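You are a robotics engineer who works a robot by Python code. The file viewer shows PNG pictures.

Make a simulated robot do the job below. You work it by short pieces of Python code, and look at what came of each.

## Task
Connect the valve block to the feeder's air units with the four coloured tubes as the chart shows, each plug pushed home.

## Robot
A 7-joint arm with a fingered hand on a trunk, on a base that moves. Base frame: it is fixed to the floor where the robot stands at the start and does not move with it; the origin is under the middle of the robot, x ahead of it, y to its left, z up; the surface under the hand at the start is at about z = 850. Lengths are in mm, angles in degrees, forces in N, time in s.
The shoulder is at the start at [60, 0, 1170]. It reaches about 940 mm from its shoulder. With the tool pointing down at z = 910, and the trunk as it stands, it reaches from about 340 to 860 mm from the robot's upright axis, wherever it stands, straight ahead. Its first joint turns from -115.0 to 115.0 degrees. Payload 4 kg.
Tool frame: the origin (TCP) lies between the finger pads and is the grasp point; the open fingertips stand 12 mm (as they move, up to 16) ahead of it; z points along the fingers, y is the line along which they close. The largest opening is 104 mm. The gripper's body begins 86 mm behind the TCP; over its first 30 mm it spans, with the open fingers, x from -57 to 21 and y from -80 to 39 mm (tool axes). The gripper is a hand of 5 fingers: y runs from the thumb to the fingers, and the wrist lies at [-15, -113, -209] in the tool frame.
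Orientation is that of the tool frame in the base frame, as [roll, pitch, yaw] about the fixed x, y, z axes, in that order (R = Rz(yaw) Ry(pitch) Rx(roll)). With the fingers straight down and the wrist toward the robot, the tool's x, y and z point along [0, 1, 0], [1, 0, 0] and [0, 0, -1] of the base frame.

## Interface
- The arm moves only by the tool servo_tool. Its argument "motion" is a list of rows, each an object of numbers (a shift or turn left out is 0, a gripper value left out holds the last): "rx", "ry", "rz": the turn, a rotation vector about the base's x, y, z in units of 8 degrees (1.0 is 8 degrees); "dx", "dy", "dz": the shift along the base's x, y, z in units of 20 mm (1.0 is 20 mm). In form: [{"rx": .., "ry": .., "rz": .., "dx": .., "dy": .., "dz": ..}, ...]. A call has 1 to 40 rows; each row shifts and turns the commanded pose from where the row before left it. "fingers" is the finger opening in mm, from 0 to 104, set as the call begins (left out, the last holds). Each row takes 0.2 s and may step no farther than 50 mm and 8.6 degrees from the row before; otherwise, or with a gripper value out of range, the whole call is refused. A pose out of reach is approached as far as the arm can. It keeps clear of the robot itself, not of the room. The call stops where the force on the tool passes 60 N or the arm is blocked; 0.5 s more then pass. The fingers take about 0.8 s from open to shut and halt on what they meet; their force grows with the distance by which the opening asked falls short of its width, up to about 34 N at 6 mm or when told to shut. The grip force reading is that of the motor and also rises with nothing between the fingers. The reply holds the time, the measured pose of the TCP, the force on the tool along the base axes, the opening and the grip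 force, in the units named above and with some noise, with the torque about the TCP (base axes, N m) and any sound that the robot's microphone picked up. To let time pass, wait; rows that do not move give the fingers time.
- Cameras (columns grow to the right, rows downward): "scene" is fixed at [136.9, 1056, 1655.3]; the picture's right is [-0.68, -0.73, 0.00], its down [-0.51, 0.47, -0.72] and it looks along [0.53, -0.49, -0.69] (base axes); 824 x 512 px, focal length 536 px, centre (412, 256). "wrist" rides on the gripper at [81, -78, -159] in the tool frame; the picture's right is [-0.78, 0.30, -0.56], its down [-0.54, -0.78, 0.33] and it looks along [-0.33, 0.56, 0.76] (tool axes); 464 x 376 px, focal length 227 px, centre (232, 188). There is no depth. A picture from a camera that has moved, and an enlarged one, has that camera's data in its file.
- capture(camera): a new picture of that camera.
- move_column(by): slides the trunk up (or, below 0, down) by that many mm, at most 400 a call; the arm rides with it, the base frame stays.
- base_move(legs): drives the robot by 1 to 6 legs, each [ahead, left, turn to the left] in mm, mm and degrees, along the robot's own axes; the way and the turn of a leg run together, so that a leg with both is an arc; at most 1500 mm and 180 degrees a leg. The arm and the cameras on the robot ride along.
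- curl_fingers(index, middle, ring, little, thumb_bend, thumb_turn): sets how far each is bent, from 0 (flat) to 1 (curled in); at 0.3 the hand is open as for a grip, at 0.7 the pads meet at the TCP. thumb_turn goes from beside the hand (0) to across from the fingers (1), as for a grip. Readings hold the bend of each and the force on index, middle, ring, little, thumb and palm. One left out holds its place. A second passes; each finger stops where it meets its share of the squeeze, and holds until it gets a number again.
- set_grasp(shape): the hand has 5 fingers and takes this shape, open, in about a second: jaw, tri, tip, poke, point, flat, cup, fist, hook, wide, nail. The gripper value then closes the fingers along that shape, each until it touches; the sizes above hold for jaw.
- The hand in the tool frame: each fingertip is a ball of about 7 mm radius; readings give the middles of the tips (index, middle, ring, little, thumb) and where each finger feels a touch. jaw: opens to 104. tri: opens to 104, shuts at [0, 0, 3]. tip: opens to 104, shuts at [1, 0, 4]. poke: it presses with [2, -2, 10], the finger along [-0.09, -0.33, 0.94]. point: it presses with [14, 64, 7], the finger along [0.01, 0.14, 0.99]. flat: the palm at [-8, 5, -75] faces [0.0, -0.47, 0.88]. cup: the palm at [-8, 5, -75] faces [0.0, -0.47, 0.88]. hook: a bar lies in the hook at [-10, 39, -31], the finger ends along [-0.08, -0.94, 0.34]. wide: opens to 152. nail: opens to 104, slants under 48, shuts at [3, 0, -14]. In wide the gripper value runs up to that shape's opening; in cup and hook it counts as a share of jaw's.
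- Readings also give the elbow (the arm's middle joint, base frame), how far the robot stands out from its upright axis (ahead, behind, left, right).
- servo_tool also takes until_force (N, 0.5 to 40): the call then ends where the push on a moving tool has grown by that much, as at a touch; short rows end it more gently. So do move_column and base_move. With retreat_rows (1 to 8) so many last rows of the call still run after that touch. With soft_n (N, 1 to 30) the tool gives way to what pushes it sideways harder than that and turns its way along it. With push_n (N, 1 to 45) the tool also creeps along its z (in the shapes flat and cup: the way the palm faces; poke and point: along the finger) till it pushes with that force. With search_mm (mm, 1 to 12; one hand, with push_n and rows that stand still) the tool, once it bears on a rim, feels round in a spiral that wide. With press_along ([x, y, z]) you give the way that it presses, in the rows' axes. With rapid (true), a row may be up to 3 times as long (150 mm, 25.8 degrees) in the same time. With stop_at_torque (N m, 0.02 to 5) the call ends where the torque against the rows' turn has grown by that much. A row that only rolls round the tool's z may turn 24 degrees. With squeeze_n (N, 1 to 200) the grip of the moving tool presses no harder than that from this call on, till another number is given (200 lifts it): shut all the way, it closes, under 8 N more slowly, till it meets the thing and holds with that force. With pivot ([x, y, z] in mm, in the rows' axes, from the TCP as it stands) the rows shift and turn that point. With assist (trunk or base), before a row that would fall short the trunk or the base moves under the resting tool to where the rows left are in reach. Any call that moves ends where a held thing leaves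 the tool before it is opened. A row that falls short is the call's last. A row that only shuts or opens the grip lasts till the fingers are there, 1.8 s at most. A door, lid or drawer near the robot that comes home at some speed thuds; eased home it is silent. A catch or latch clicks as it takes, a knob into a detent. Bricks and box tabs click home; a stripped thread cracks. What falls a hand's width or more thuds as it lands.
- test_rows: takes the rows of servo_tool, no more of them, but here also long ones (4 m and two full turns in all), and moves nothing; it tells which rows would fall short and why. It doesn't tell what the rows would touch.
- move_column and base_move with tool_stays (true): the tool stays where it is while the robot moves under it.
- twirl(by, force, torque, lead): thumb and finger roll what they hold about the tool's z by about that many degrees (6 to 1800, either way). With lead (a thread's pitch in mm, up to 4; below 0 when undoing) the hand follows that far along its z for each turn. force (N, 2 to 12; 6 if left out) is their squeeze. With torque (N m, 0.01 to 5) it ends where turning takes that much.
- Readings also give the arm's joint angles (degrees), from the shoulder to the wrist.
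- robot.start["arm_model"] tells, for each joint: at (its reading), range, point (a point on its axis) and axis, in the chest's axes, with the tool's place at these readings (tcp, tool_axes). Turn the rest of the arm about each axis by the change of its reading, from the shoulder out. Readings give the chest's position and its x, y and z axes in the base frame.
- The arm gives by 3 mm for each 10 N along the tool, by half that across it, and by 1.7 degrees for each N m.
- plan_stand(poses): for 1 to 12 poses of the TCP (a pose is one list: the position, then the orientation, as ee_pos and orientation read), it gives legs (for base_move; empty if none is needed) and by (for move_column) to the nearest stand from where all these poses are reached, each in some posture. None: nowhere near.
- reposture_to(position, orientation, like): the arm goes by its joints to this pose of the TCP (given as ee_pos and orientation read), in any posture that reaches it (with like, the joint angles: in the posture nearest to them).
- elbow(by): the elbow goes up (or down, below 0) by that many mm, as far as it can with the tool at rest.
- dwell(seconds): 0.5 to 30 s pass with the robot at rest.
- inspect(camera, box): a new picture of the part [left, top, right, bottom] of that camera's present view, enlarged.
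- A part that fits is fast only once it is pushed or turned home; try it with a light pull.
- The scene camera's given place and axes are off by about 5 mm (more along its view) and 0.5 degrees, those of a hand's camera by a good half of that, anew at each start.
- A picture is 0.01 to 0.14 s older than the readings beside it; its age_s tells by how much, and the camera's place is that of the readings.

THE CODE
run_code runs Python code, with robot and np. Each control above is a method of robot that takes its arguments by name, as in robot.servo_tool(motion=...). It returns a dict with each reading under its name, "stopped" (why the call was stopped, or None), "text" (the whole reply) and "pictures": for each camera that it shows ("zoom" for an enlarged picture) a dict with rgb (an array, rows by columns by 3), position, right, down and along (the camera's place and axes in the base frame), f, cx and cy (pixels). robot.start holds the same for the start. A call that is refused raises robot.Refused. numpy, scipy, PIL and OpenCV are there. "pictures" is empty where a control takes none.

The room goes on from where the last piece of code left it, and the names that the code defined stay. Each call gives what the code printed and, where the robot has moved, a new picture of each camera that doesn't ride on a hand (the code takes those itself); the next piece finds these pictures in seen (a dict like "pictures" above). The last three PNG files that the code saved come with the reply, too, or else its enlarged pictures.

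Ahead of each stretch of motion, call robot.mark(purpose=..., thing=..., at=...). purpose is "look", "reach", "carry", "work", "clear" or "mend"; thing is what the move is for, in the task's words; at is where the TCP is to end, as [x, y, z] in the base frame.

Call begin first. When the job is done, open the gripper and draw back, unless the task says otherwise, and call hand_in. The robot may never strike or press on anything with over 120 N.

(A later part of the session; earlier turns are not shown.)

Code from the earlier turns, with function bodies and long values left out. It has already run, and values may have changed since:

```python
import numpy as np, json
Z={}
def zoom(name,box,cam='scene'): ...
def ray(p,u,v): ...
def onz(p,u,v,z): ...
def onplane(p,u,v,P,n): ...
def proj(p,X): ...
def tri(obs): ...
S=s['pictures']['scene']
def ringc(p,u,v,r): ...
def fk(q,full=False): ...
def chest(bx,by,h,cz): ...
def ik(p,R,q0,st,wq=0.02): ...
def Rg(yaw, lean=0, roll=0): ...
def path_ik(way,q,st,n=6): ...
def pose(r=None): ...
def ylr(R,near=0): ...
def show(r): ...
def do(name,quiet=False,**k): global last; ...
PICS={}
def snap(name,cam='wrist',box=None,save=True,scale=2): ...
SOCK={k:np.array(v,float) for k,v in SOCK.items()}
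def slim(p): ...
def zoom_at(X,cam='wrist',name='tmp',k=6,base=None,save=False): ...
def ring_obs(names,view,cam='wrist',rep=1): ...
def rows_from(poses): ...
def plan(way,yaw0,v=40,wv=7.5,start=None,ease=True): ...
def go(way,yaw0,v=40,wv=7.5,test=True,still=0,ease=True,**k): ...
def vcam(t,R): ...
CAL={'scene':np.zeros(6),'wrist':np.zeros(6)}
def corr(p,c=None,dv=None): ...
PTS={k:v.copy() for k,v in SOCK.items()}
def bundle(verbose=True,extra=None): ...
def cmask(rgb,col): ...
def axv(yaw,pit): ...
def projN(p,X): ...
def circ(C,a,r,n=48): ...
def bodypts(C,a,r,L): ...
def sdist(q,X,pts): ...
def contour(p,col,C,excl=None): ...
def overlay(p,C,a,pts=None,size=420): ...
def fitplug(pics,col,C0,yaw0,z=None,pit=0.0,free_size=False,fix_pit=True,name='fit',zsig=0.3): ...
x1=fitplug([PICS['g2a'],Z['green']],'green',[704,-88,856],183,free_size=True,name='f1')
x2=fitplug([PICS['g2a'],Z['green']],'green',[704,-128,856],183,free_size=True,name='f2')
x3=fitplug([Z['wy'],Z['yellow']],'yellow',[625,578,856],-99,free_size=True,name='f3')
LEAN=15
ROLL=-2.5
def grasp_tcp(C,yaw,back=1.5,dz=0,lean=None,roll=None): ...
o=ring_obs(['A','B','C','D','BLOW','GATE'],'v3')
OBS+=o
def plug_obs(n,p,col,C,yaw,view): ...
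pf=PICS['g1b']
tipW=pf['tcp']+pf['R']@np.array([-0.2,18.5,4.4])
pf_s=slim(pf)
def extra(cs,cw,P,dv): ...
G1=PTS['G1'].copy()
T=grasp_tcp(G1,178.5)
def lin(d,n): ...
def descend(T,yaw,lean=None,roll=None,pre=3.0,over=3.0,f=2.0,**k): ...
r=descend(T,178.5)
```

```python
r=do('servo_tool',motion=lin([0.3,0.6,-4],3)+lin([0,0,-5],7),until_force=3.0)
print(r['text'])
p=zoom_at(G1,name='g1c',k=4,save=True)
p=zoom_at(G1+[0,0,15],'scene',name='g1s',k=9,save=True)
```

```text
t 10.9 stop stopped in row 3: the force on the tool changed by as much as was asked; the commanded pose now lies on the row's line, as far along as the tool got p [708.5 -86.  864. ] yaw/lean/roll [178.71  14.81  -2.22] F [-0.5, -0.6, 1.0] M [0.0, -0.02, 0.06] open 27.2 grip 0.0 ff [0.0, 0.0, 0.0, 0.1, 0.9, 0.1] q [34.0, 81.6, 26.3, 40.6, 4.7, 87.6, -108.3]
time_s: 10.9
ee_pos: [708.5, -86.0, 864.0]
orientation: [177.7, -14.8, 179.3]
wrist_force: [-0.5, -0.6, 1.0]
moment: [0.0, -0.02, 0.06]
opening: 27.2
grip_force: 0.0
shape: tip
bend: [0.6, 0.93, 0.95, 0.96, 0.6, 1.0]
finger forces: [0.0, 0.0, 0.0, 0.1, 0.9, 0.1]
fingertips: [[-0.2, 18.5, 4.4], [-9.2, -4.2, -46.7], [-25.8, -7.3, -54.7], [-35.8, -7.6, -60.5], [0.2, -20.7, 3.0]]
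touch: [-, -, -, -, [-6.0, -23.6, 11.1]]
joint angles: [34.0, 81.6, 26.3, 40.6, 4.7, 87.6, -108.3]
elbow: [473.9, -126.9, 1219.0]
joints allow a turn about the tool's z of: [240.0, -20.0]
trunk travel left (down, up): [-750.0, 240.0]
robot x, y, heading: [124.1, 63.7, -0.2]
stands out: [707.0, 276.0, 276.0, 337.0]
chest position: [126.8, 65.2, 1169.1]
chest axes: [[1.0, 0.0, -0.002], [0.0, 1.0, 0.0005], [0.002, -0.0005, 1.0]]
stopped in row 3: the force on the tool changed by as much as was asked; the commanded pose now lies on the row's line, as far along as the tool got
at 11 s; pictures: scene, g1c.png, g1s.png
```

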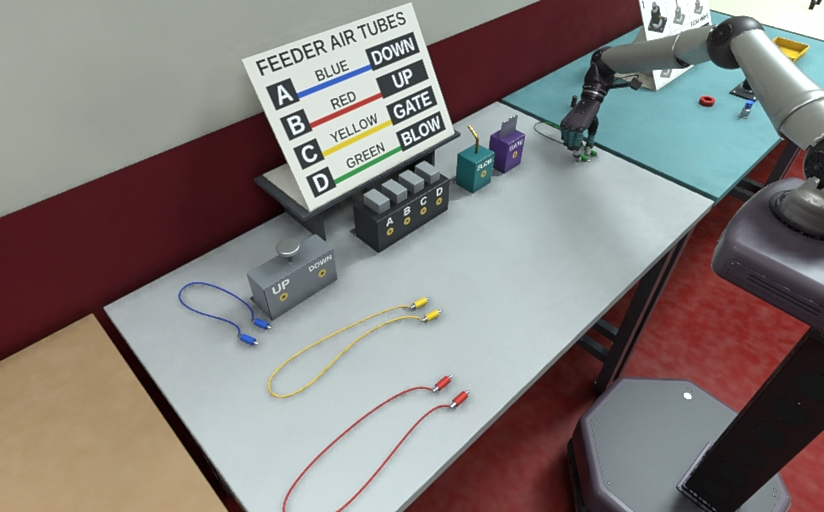

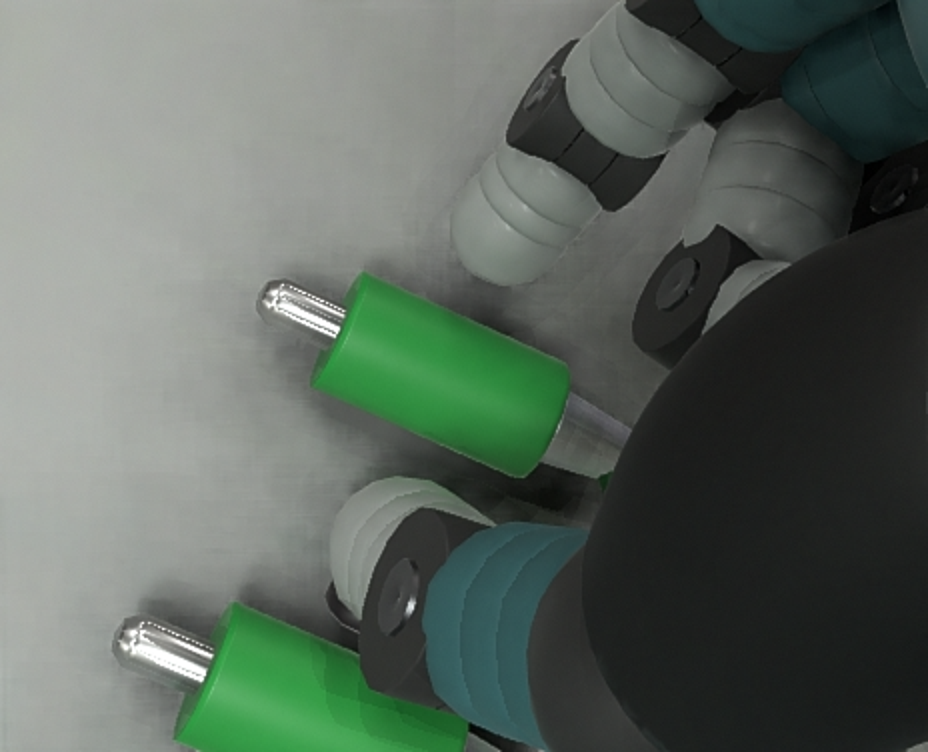

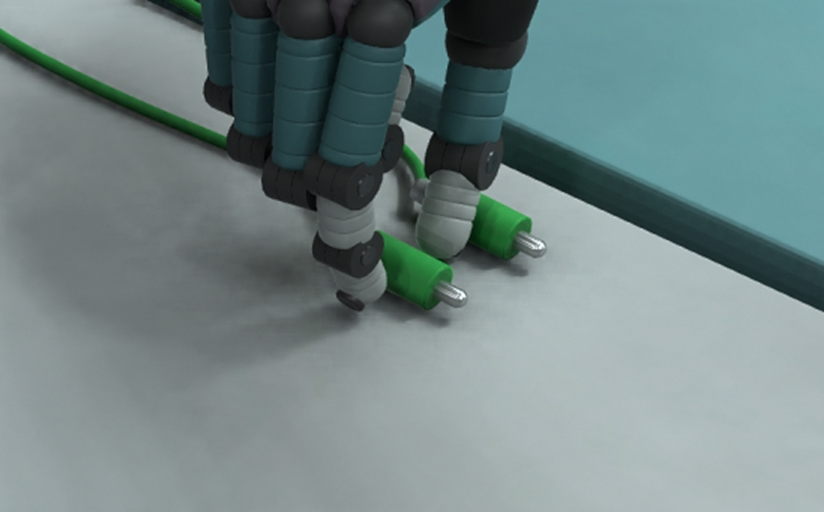

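```python
ZPLUG=857.0
r=do('servo_tool',motion=[dict(dx=0.0)]*5,fingers=0,squeeze_n=12,push_n=3,press_along=[0,0,-1])
print(r['text'])
p=zoom_at(G1,name='g1d',k=4,save=True)
p=zoom_at(G1+[0,0,15],'scene',name='g1s',k=9,save=True)
```

```text
t 13.6 stop None p [708.7 -86.  861.2] yaw/lean/roll [178.69  14.71  -2.32] F [0.5, 0.3, 3.8] M [0.04, 0.0, -0.02] open 11.0 grip 12.0 ff [11.1, 0.0, 0.0, 0.1, 10.7, 0.1] q [34.0, 81.8, 26.4, 40.3, 4.8, 87.7, -108.4]
time_s: 13.6
ee_pos: [708.7, -86.0, 861.2]
orientation: [177.6, -14.7, 179.3]
wrist_force: [0.5, 0.3, 3.8]
mean force: [0.65, -0.09, 3.68]
moment: [0.04, 0.0, -0.02]
opening: 11.0
grip_force: 12.0
shape: tip
bend: [0.67, 1.0, 1.0, 1.0, 0.66, 1.0]
finger forces: [11.1, 0.0, 0.0, 0.1, 10.7, 0.1]
fingertips: [[1.5, 10.3, 2.2], [-7.8, -1.7, -59.7], [-25.2, -4.5, -66.3], [-37.3, -4.9, -70.0], [1.4, -11.1, 2.8]]
touch: [[0.1, 7.1, 4.7], -, -, -, [0.6, -5.8, 3.7]]
joint angles: [34.0, 81.8, 26.4, 40.3, 4.8, 87.7, -108.4]
elbow: [471.3, -130.0, 1219.3]
joints allow a turn about the tool's z of: [240.0, -20.0]
trunk travel left (down, up): [-750.0, 240.0]
robot x, y, heading: [124.1, 63.7, -0.2]
stands out: [707.0, 276.0, 276.0, 337.0]
chest position: [126.7, 65.3, 1169.1]
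chest axes: [[1.0, 0.0, -0.0019], [0.0, 1.0, 0.0004], [0.0019, -0.0004, 1.0]]
at 14 s; pictures: scene, g1d.png, g1s.png
```

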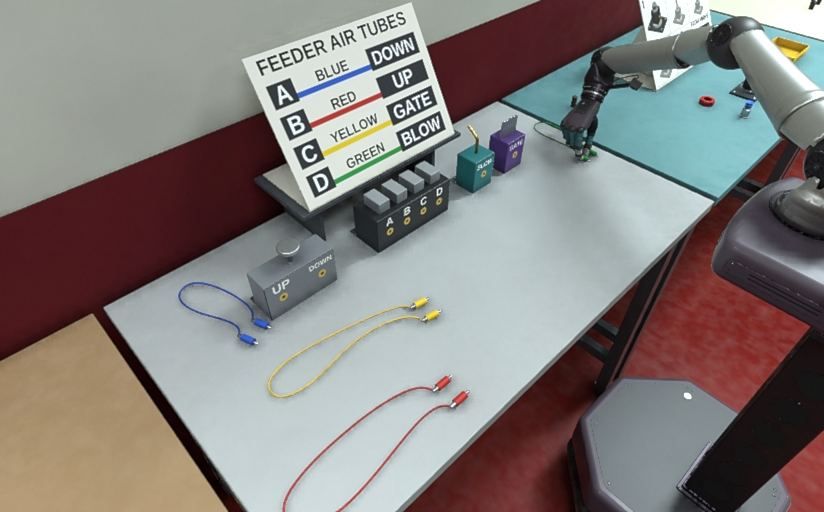

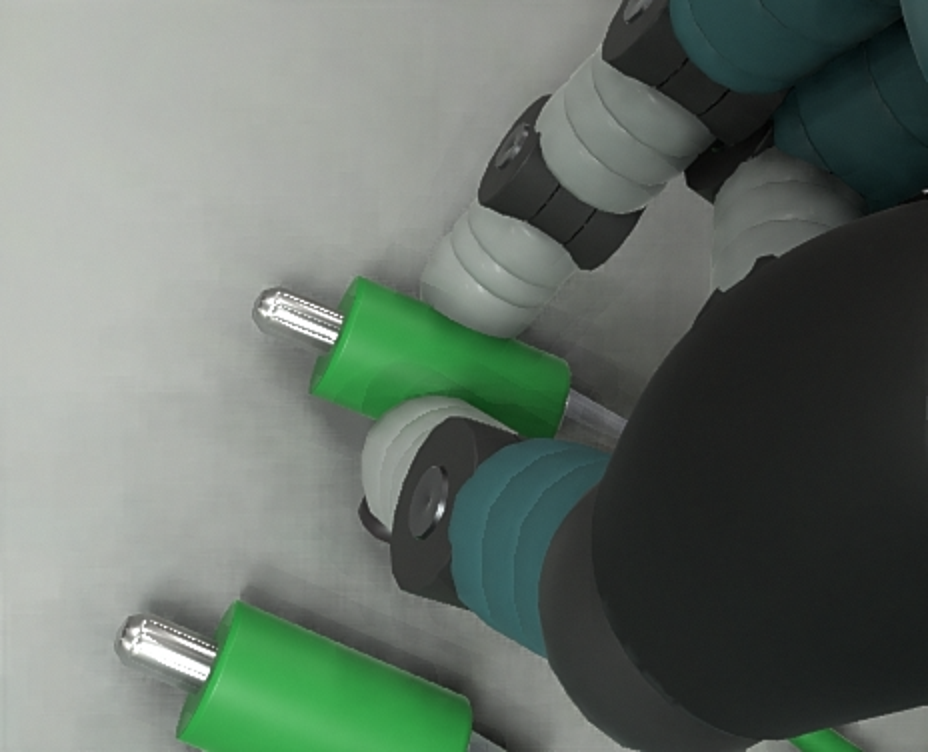

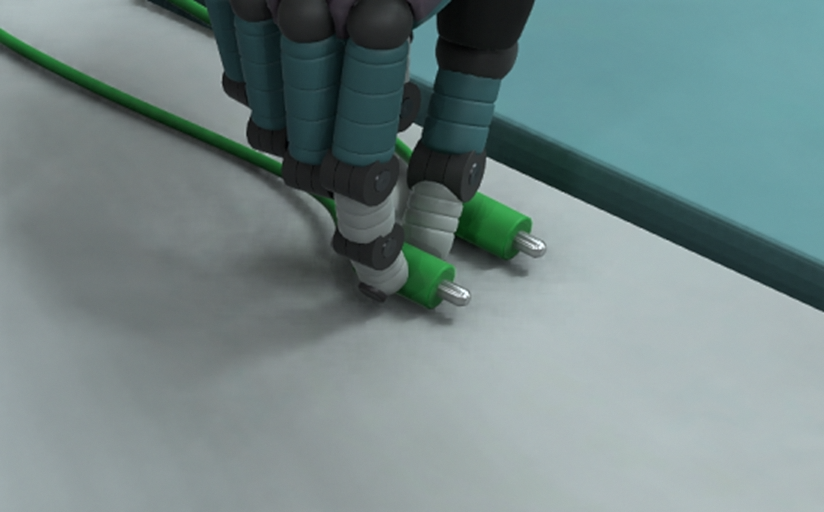

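```python
robot.mark(purpose='carry',thing='green tube, first plug to BLOW',at=[785,204,897])
r=do('servo_tool',motion=[dict(dx=0.0)]+lin([0,0,4],1)+lin([0,0,8],1)+lin([-3,4,13],1)+lin([-5,9,15],1),fingers=0,squeeze_n=22)
print(r['fingertips'],r.get('touch'))
Cg=pose()[0]+pose()[1]@np.array([0.5,0,4])
p1=zoom_at(Cg,name='h1',k=4,save=True)
p2=zoom_at(Cg,'scene',name='h1s',k=9,save=True)
x=fitplug([p1,p2],'green',Cg,178.5,fix_pit=False,name='fit')
def intool(x,pp):
    R=pp['R']; return R.T@(x[:3]-pp['tcp']),R.T@axv(x[3],x[4])
print(intool(x,p1))
```

```text
t 15.2 stop stopped in row 5: the held thing left the tool; the commanded pose is now the measured one p [703.1 -77.5 892.4] yaw/lean/roll [178.69  14.81  -2.32] F [-0.7, 0.2, -0.1] M [-0.02, -0.01, 0.01] open 0.0 grip 15.6 ff [0.1, 0.0, 0.0, 0.0, 0.0, 0.0] q [34.9, 76.9, 27.0, 45.7, 5.3, 87.0, -107.1]
[[1.3, 7.1, 5.2], [-7.5, -3.1, -47.5], [-25.3, -7.1, -55.4], [-36.8, -7.4, -62.8], [0.1, -6.2, 2.6]] None
fit green C [691.42 -85.06 873.83] yaw 260.1 pit 65.9 r 6.70 L 25.90 rms 5.1
(array([ 6.46, -8.58, 20.58]), array([ 0.3 , -0.37, -0.88]))
at 15 s; pictures: scene, h1.png, h1s.png, fit.png
```

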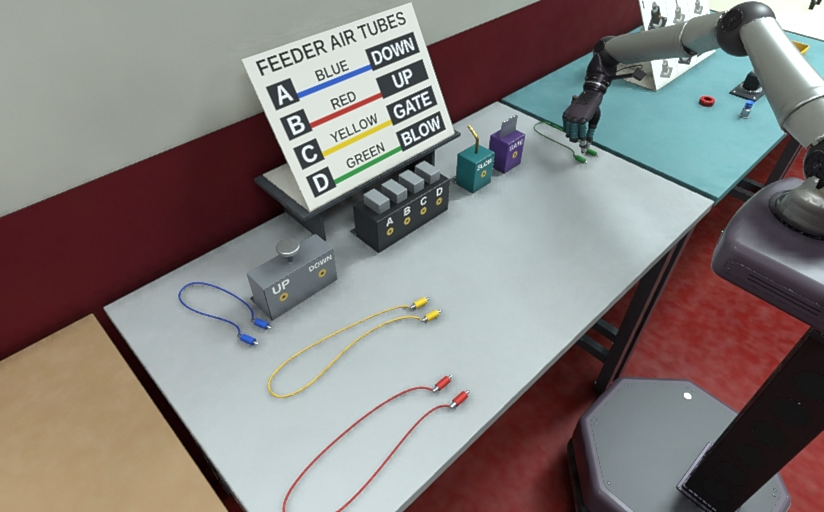

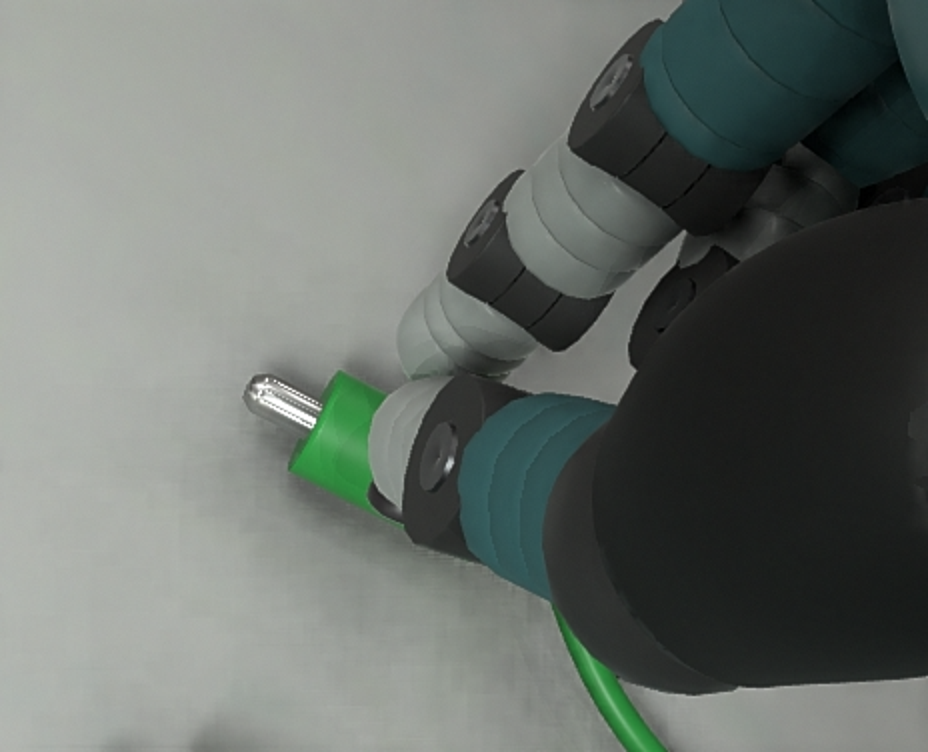

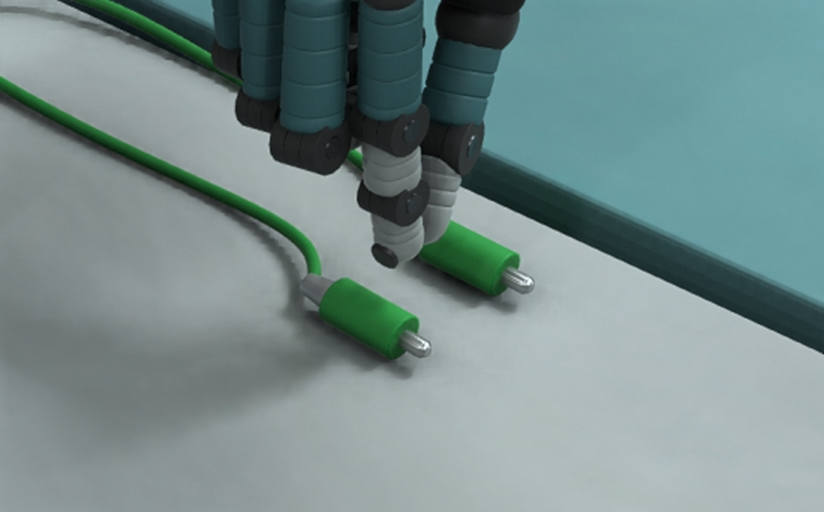

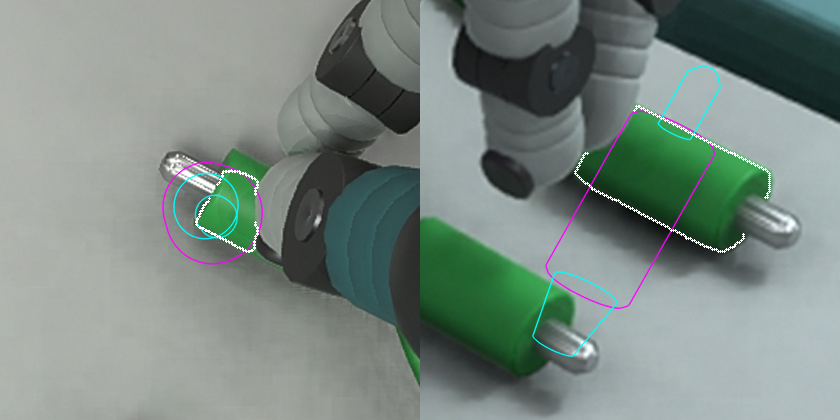

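```python
a,b=corr(PICS['h1']),corr(PICS['h1s']); t,R=PICS['h1']['tcp'],PICS['h1']['R']
for n,u,v in [('PIP',(612,82),(409,132)),('DIP',(483,220),(410,207)),('thIP',(438,457),(472,149))]:
    X,e=tri([(a,u[0]/2,u[1]/2),(b,)+v]); print(n,R.T@(X-t),e)
bundle(verbose=False,extra=extra); print(CAL); print({k:v.round(1).tolist() for k,v in PTS.items()})
x=fitplug([PICS['h1s']],'green',PTS['G1'],178.5,z=ZPLUG,name='fit')
Sx=corr(slim(Z['valve'])); n=axv(1.3,0)
print('valve top',onplane(Sx,233,303,SOCK['A'],n),onplane(Sx,698,30,SOCK['A'],n),'bottom',onplane(Sx,246,499,SOCK['A'],n))
Sb=corr(slim(Z['bg'])); print('blow top',onplane(Sb,289,280,SOCK['BLOW'],n),'gate top',onplane(Sb,498,157,SOCK['BLOW'],n))
Sc=corr(slim(Z['cyl'])); print('cyl top',onplane(Sc,245,323,SOCK['UP'],n),onplane(Sc,619,101,SOCK['UP'],n))
w2=corr(PICS['w2']); w3=corr(PICS['w3'])
print('nozzle',tri([(Sb,246,38),(w2,584/2,198/2),(w3,840/2,108/2)]))
print('sol',tri([(Sx,246,193),(corr(Z['wy']),401,127)]),tri([(Sx,248,251),(corr(Z['wy']),402,155)]))
print('chart',tri([(corr(dict(S,cam='scene')),455,133),(w2,578/2,198/2)]),tri([(corr(dict(S,cam='scene')),411,3),(corr(PICS['w1']),688/2,68/2)]))
p=snap('hs','scene',box=[540,20,680,170])
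```

```text
PIP [ 11.49  19.65 -32.04] [array([3.6, 0.1]), array([2. , 1.6])]
DIP [ 8.18 13.04 -7.2 ] [array([2.6, 0.1]), array([1.7, 1.1])]
thIP [  7.95 -16.53 -14.69] [array([1.6, 0. ]), array([0.9, 0.6])]
{'scene': array([ 3.21,  3.62, -2.97, -0.35, -0.05, -0.51]), 'wrist': array([ 1.73, -1.14, -6.56,  0.16,  0.02,  0.18])}
{'A': [792.4, 509.6, 894.2], 'B': [793.6, 459.6, 894.3], 'C': [794.8, 409.5, 894.3], 'D': [796.0, 359.4, 894.3], 'BLOW': [799.6, 204.3, 894.3], 'GATE': [802.4, 84.1, 894.3], 'UP': [786.0, 779.8, 894.3], 'DOWN': [788.1, 689.9, 894.3], 'G1': [706.1, -85.6, 856.7], 'G2': [705.3, -124.7, 856.8], 'Y1': [625.5, 576.9, 856.8]}
fit green C [706.37 -74.76 857.01] yaw 175.6 pit -0.0 r 6.70 L 25.90 rms 0.14
valve top [791.65 544.4  940.06] [796.56 328.37 938.85] bottom [791.68 543.21 852.43]
blow top [798.84 239.86 939.89] gate top [801.56 119.69 939.46]
cyl top [785.25 813.26 939.06] [788.8  656.79 939.07]
nozzle (array([858.7 , 205.54, 998.83]), [array([0.4, 1.3]), array([ 0.5, -0.3]), array([-0.5,  0.2])])
sol (array([828.11, 508.54, 944.46]), [array([-0.6, -1.4]), array([-0.4,  0.5])]) (array([833.85, 504.97, 915.91]), [array([-2.2, -5.3]), array([-1.5,  1.9])])
chart (array([885.57, 223.47, 976.14]), [array([-0. , -0.2]), array([-0.2,  0.1])]) (array([1035.88,  229.17, 1235.59]), [array([ 0.1, -0.6]), array([-0.7,  0.3])])
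at 15 s; pictures: fit.png, hs.png
```

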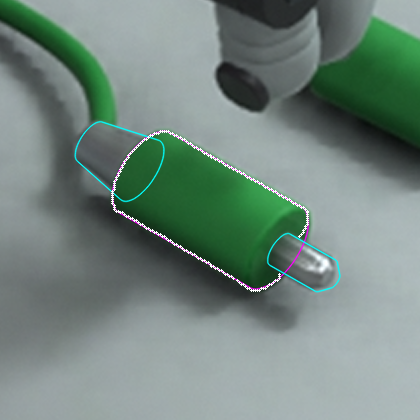

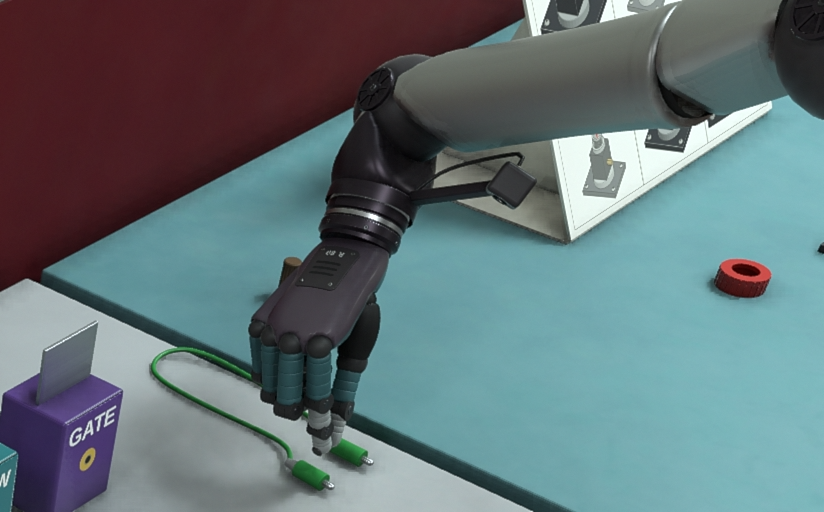

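```python
G1=x[:3].copy(); G1yaw=x[3]
robot.mark(purpose='mend',thing='green tube, first plug',at=[709,-75,850])
r=do('set_grasp',shape='nail'); print(r['fingertips'],r['bend'])
LEAN=5; ROLL=0; PINCH=np.array([2.5,0,-6.])
T=grasp_tcp(G1,G1yaw,back=2,dz=24)
r=go([(T,G1yaw,LEAN,ROLL)],178,wv=3,fingers=25,still=2)
print(T,r['fingertips'],r['bend'])
Cg=pose()[0]+[0,0,0]
p1=zoom_at(Cg,name='h1',k=3,save=True)
p2=zoom_at(Cg,'scene',name='h1s',k=9,save=True)
```

```text
t 16.1 stop None p [702.9 -77.7 892.2] yaw/lean/roll [178.69  14.81  -2.32] F [0.1, 0.1, 0.0] M [-0.04, -0.01, -0.02] open 92.3 grip 0.0 ff [0.0, 0.0, 0.0, 0.0, 0.1, 0.0] q [34.9, 77.0, 27.0, 45.6, 5.3, 87.0, -107.1]
[[0.0, 57.0, 3.2], [-7.5, -3.1, -47.5], [-25.0, -6.9, -56.1], [-36.8, -7.4, -62.8], [0.0, -56.3, 3.0]] [0.32, 0.93, 0.95, 0.96, 0.33, 0.98]
t 18.6 stop None p [711.2 -75.1 875. ] yaw/lean/roll [175.8   4.9   0. ] F [0.0, -0.3, -0.6] M [0.0, 0.04, 0.03] open 22.5 grip 0.1 ff [0.0, 0.1, 0.0, 0.0, 0.0, 0.1] q [38.7, 72.3, 28.5, 58.3, 6.0, 70.2, -111.9]
[710.33 -75.07 874.81] [[2.8, 16.7, -14.2], [-7.9, -4.1, -48.2], [-25.0, -6.9, -56.1], [-36.8, -7.4, -62.8], [1.0, -18.9, -15.1]] [0.72, 0.93, 0.95, 0.97, 0.5, 1.0]
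at 19 s; pictures: scene, h1.png, h1s.png
```

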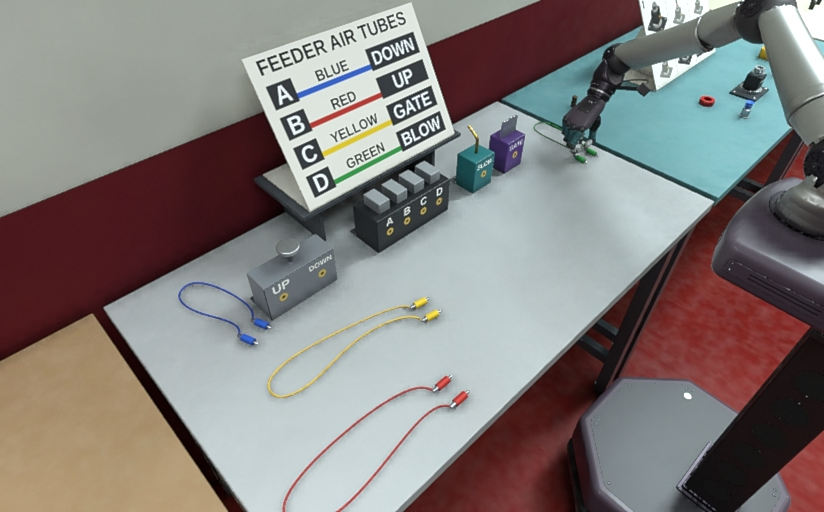

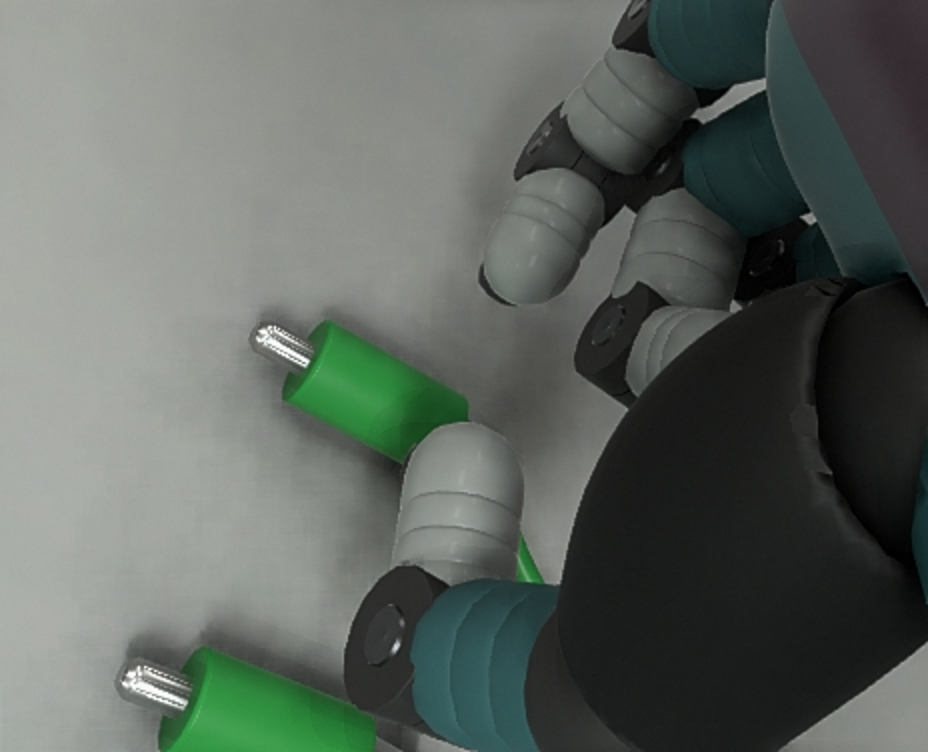

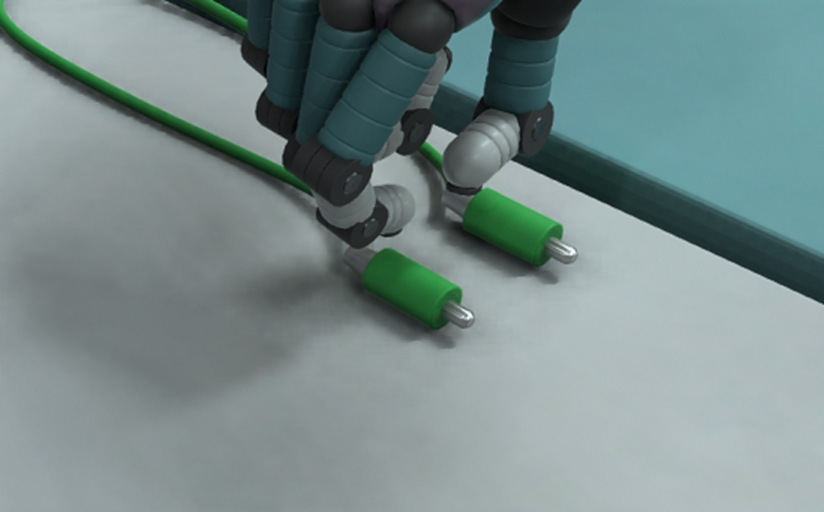

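```python
a,b=corr(PICS['h1']),corr(PICS['h1s']); t,R=PICS['h1']['tcp'],PICS['h1']['R']
for n,u,v in [('PIP',(638,12),(351,184)),('DIP',(540,137),(370,229)),('thIP',(385,635),(538,131)),('thball',(467,478),(470,160)),('iball',(531,257),(394,206)),('inail',(497,292),(392,229))]:
    X,e=tri([(a,u[0]/2,u[1]/2),(b,)+v]); print(n,R.T@(X-t),e)
x=fitplug([PICS['h1'],PICS['h1s']],'green',G1,G1yaw,z=ZPLUG,name='fit')
p=zoom_at(t+[0,0,12],'scene',name='h1s',k=16,save=True)
p=zoom_at(t+[0,0,12],name='h1',k=5,save=True)
```

```text
PIP [  9.19  46.66 -35.8 ] [array([0.5, 0. ]), array([0.3, 0.4])]
DIP [  8.05  32.97 -16.19] [array([-1. , -0.1]), array([-0.8, -0.8])]
thIP [  7.56 -41.9  -19.35] [array([-2.1, -0.2]), array([-1.3, -1.1])]
thball [  2.03 -18.97 -16.29] [array([-1.7, -0.2]), array([-1.1, -1. ])]
iball [  2.55  15.38 -14.7 ] [array([-1.7, -0.2]), array([-1.2, -1.2])]
inail [ 1.36 12.73 -5.77] [array([-1.8, -0.2]), array([-1.3, -1.3])]
fit green C [706.87 -75.22 856.76] yaw 175.6 pit 0.0 r 6.70 L 25.90 rms 0.36
at 19 s; pictures: fit.png, h1s.png, h1.png
```

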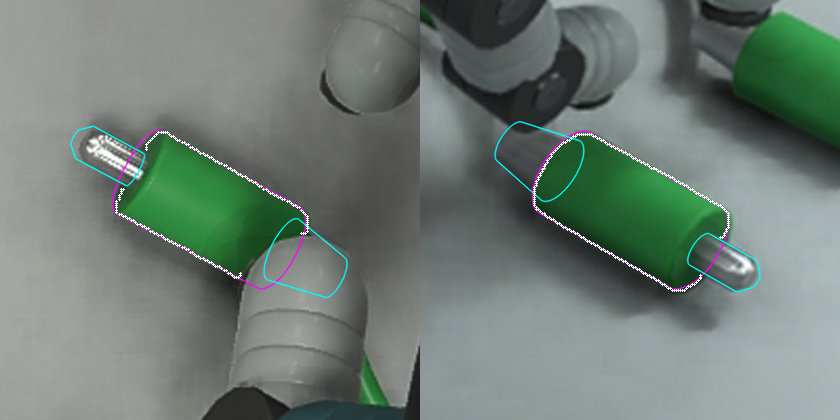

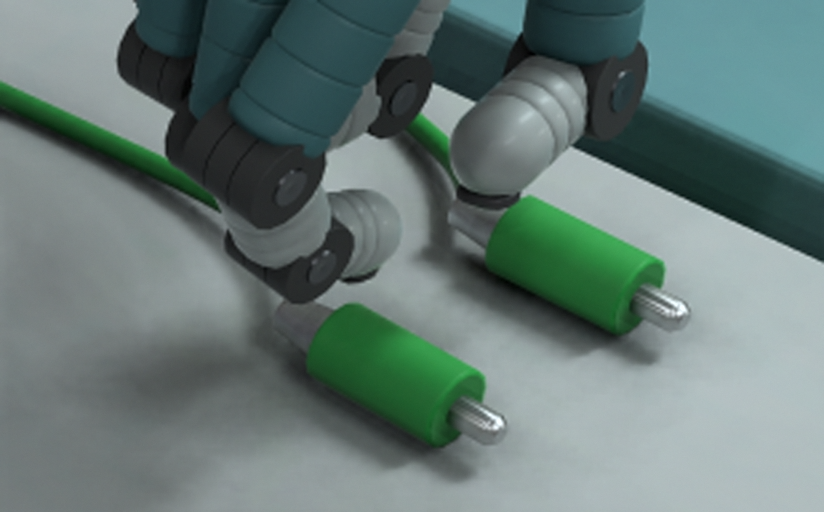

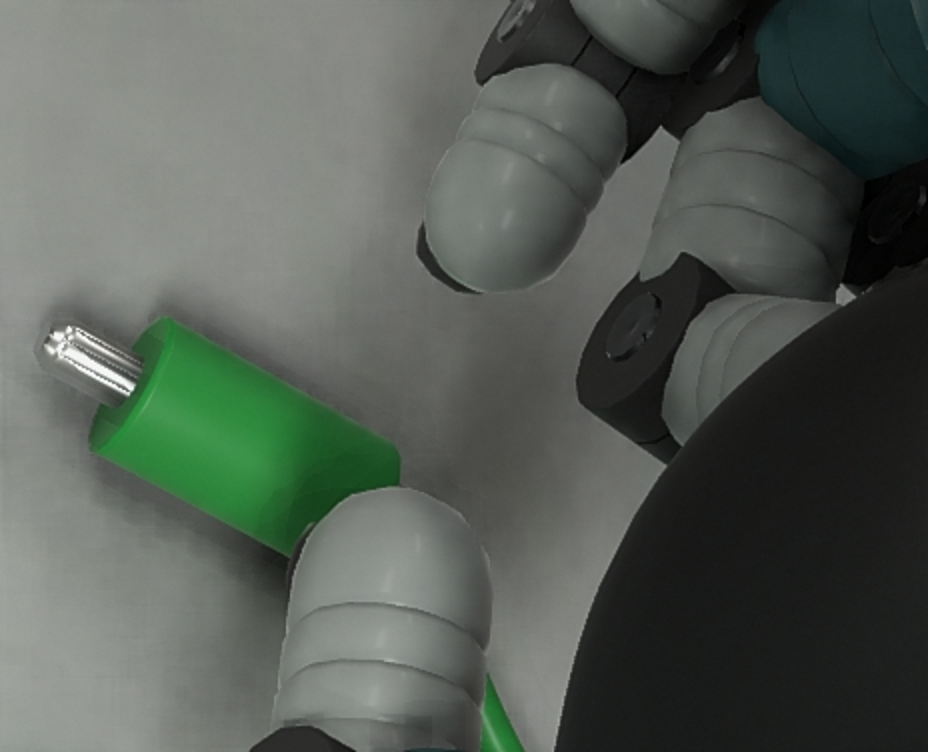

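```python
def totool(p):
    q=corr(p); R,t=p['R'],p['tcp']; q.update(position=R.T@(q['position']-t),right=R.T@q['right'],down=R.T@q['down'],along=R.T@q['along']); return q
h=totool(PICS['hand']); hs=totool(PICS['hs'])
print(h['along'],hs['along'])
for xx in (0,5,10):
    a=onplane(h,467,168,[xx,0,0],[1,0,0]); b=onplane(h,536,172,[xx,0,0],[1,0,0]); c=(a+b)/2
    o,d=ray(hs,379,315); dist=np.linalg.norm(np.cross(c-o,d))
    print(xx,c,np.linalg.norm(a-b)/2,dist,proj(hs,c), 'MCPthumb',onplane(h,505,230,[xx,0,0],[1,0,0]))
print('idx MCP',tri([(h,358,157),(hs,320,345)]))
p=snap('hs2','scene',box=[545,85,635,170])
```

```text
[-0.82  0.09  0.56] [-0.69 -0.5   0.52]
0 [  0.   -32.1  -74.83] 14.385066522045598 17.880012248004803 [355.65 326.82] MCPthumb [  0.   -39.56 -48.98]
5 [  5.   -30.89 -76.37] 14.324088195322371 14.564839132144053 [360.72 326.21] MCPthumb [  5.   -38.33 -50.63]
10 [ 10.   -29.69 -77.91] 14.263109868599173 11.43085765148714 [365.83 325.6 ] MCPthumb [ 10.   -37.1  -52.28]
idx MCP (array([ 12.01,  30.52, -80.9 ]), [array([ 1. , -2.5]), array([0.1, 1.5])])
at 19 s; pictures: hs2.png
```

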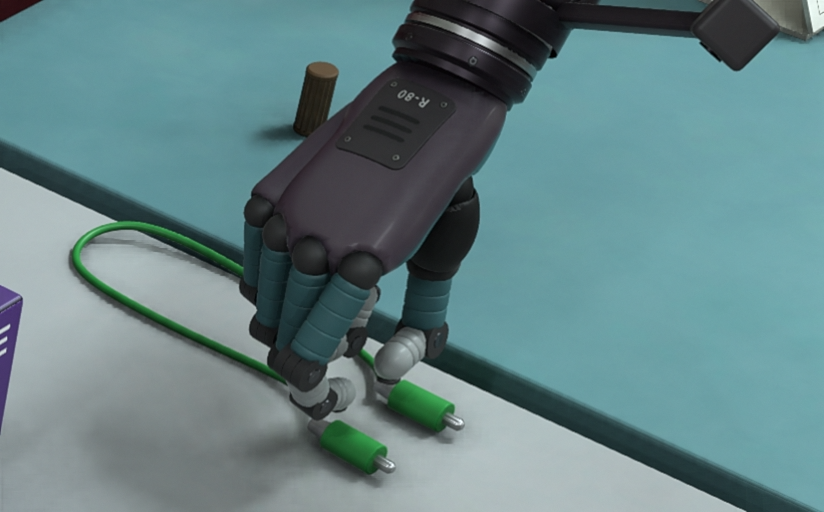

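```python
G1=x[:3].copy()
LEAN=2; ROLL=0; PINCH=np.array([2.2,-3.2,-13.5])
T=grasp_tcp(G1,G1yaw,back=4.5); print(T)
r=descend(T,G1yaw,pre=4,over=4,f=3.0)
print(r['fingertips'],r.get('touch'))
t=pose()[0]
p=zoom_at(t+[0,0,12],'scene',name='h1s',k=12,save=True)
p=zoom_at(t+[0,0,12],name='h1',k=3.5,save=True)
```

```text
[713.33 -72.51 843.19]
t 20.7 stop stopped in row 8: the force on the tool changed by as much as was asked; the commanded pose now lies on the row's line, as far along as the tool got p [711.8 -73.8 850.4] yaw/lean/roll [175.31   2.1    0.3 ] F [-0.6, 0.1, -0.1] M [0.01, -0.02, -0.01] open 24.4 grip 0.1 ff [0.0, 0.0, 0.1, 0.0, 0.0, 0.0] q [39.5, 73.9, 28.9, 60.4, 5.9, 64.8, -114.4]
[[2.8, 19.8, -13.0], [-7.8, -2.4, -46.9], [-24.8, -7.1, -55.7], [-36.0, -8.4, -61.4], [1.3, -19.9, -14.7]] None
at 21 s; pictures: scene, h1s.png, h1.png
```

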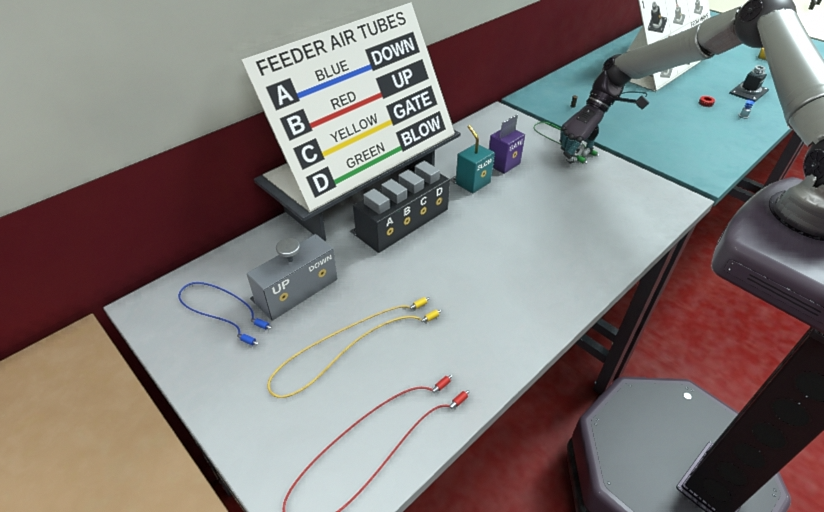

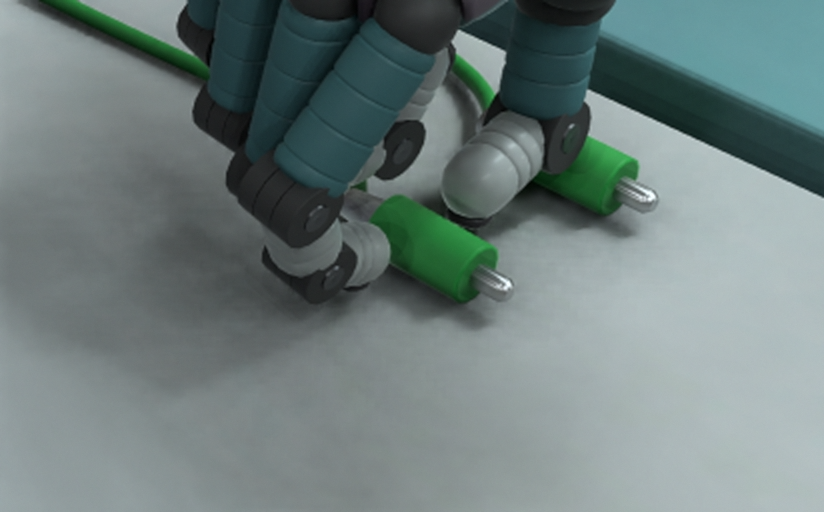

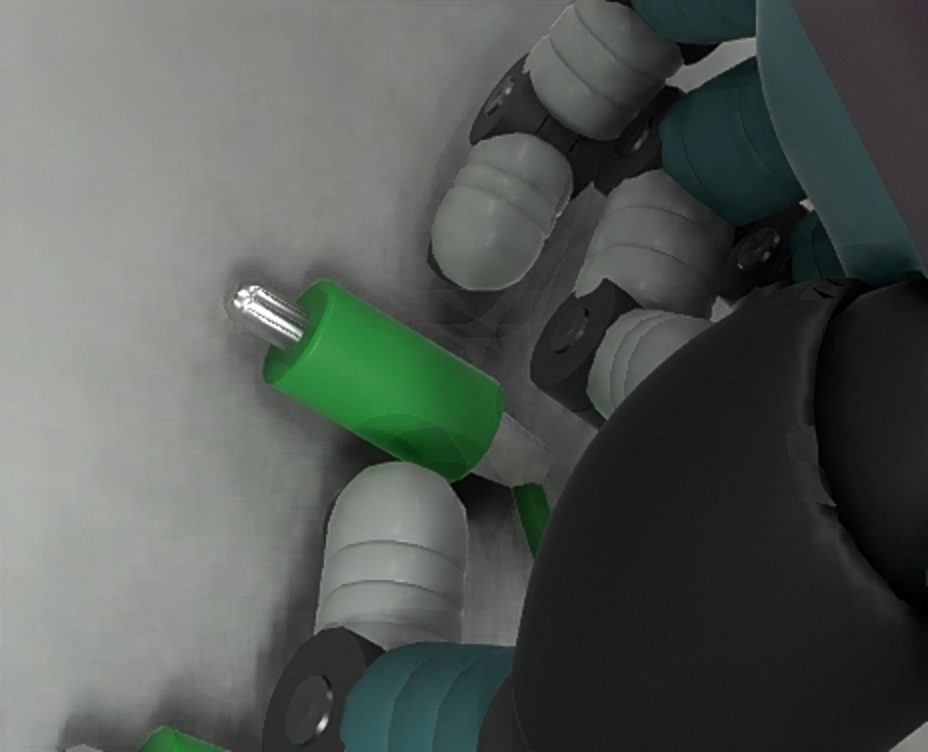

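```python
rows=lin([0.8,11.5,0.3],3)+lin([0.4,-3.0,-3.5],2)+lin([0,0,-8],8)
r=do('servo_tool',motion=rows,until_force=3.5)
print(r['fingertips'],r.get('touch'))
t=pose()[0]
p=zoom_at(t+[0,0,12],'scene',name='h1s',k=12,save=True)
p=zoom_at(t+[0,0,12],name='h1',k=3.5,save=True)
```

```text
t 23.7 stop stopped in row 12: the force on the tool changed by as much as was asked; the commanded pose now lies on the row's line, as far along as the tool got p [714.8 -66.1 842.6] yaw/lean/roll [175.41   2.1    0.2 ] F [0.9, -0.6, 1.0] M [0.06, -0.02, 0.01] open 24.7 grip 0.0 ff [1.0, 0.0, 0.0, 0.1, 0.1, 0.0] q [38.8, 74.5, 29.0, 60.4, 5.9, 63.8, -114.1]
[[2.3, 19.7, -13.3], [-7.8, -2.4, -46.9], [-24.8, -7.1, -55.7], [-36.0, -8.4, -61.4], [1.3, -19.9, -14.7]] [[5.3, 15.2, -6.2], None, None, None, None]
at 24 s; pictures: scene, h1s.png, h1.png
```

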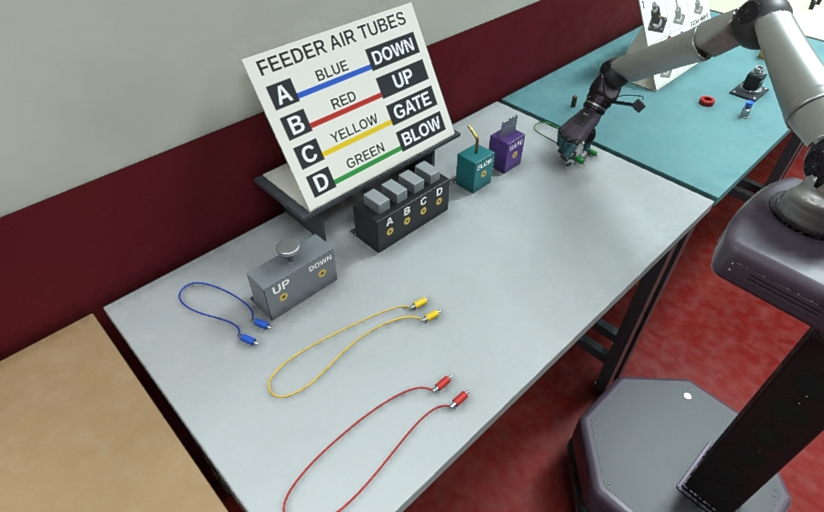

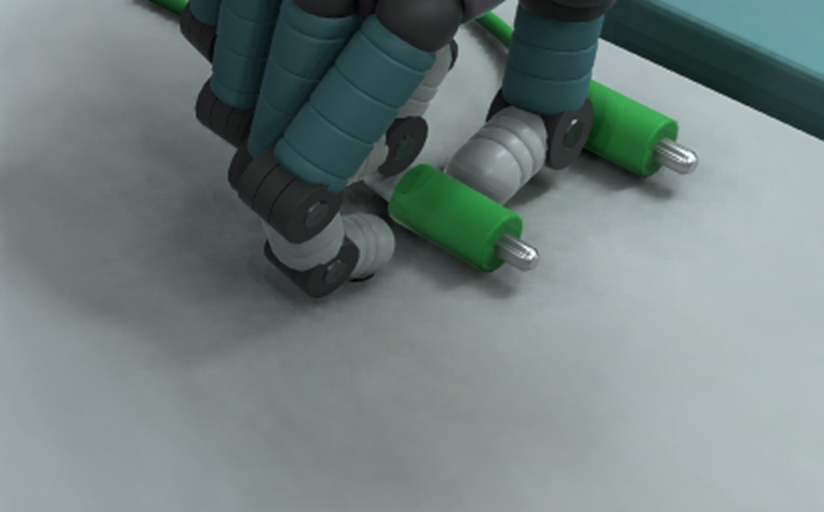

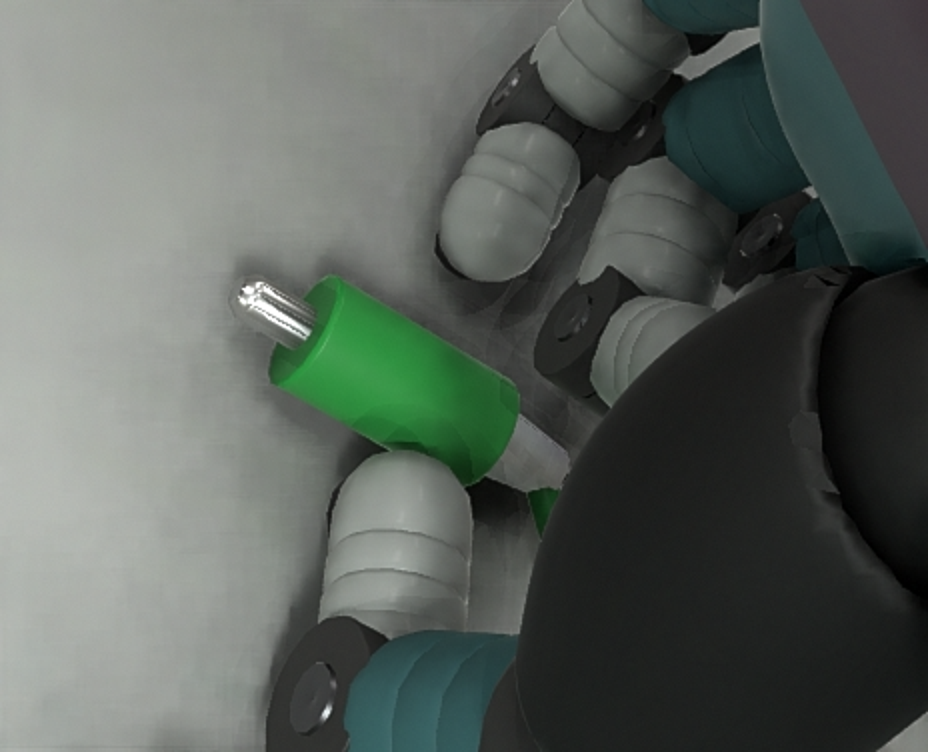

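```python
r=do('servo_tool',motion=[dict(dx=0.0)]*4,fingers=0,squeeze_n=8,push_n=3)
print(r['fingertips'],r.get('touch'))
t=pose()[0]
p2=zoom_at(t+[0,0,12],'scene',name='h1s',k=12,save=True)
p1=zoom_at(t+[0,0,12],name='h1',k=3.5,save=True)
x=fitplug([p1,p2],'green',t+[-7,0,14],175,fix_pit=False,name='fit'); print(intool(x,p1))
```

```text
t 26.2 stop None p [714.5 -66.5 842.2] yaw/lean/roll [175.11   2.1    0.2 ] F [0.0, -0.1, 4.2] M [0.07, 0.02, -0.05] open 9.1 grip 8.2 ff [11.5, 0.1, 0.0, 0.0, 7.5, 0.0] q [38.9, 74.6, 29.1, 60.3, 5.9, 63.8, -114.2]
[[3.8, 10.1, -13.8], [-7.9, -1.4, -59.4], [-25.5, -5.2, -65.4], [-36.8, -5.7, -70.2], [3.0, -12.6, -15.6]] [[5.2, 8.1, -11.7], None, None, None, [2.8, -8.3, -14.9]]
fit green C [705.82 -66.42 857.07] yaw 176.7 pit -0.2 r 6.70 L 25.90 rms 0.31
(array([  9.2 ,  -0.71, -14.54]), array([ 1.  , -0.03,  0.04]))
at 26 s; pictures: scene, h1s.png, h1.png, fit.png
```

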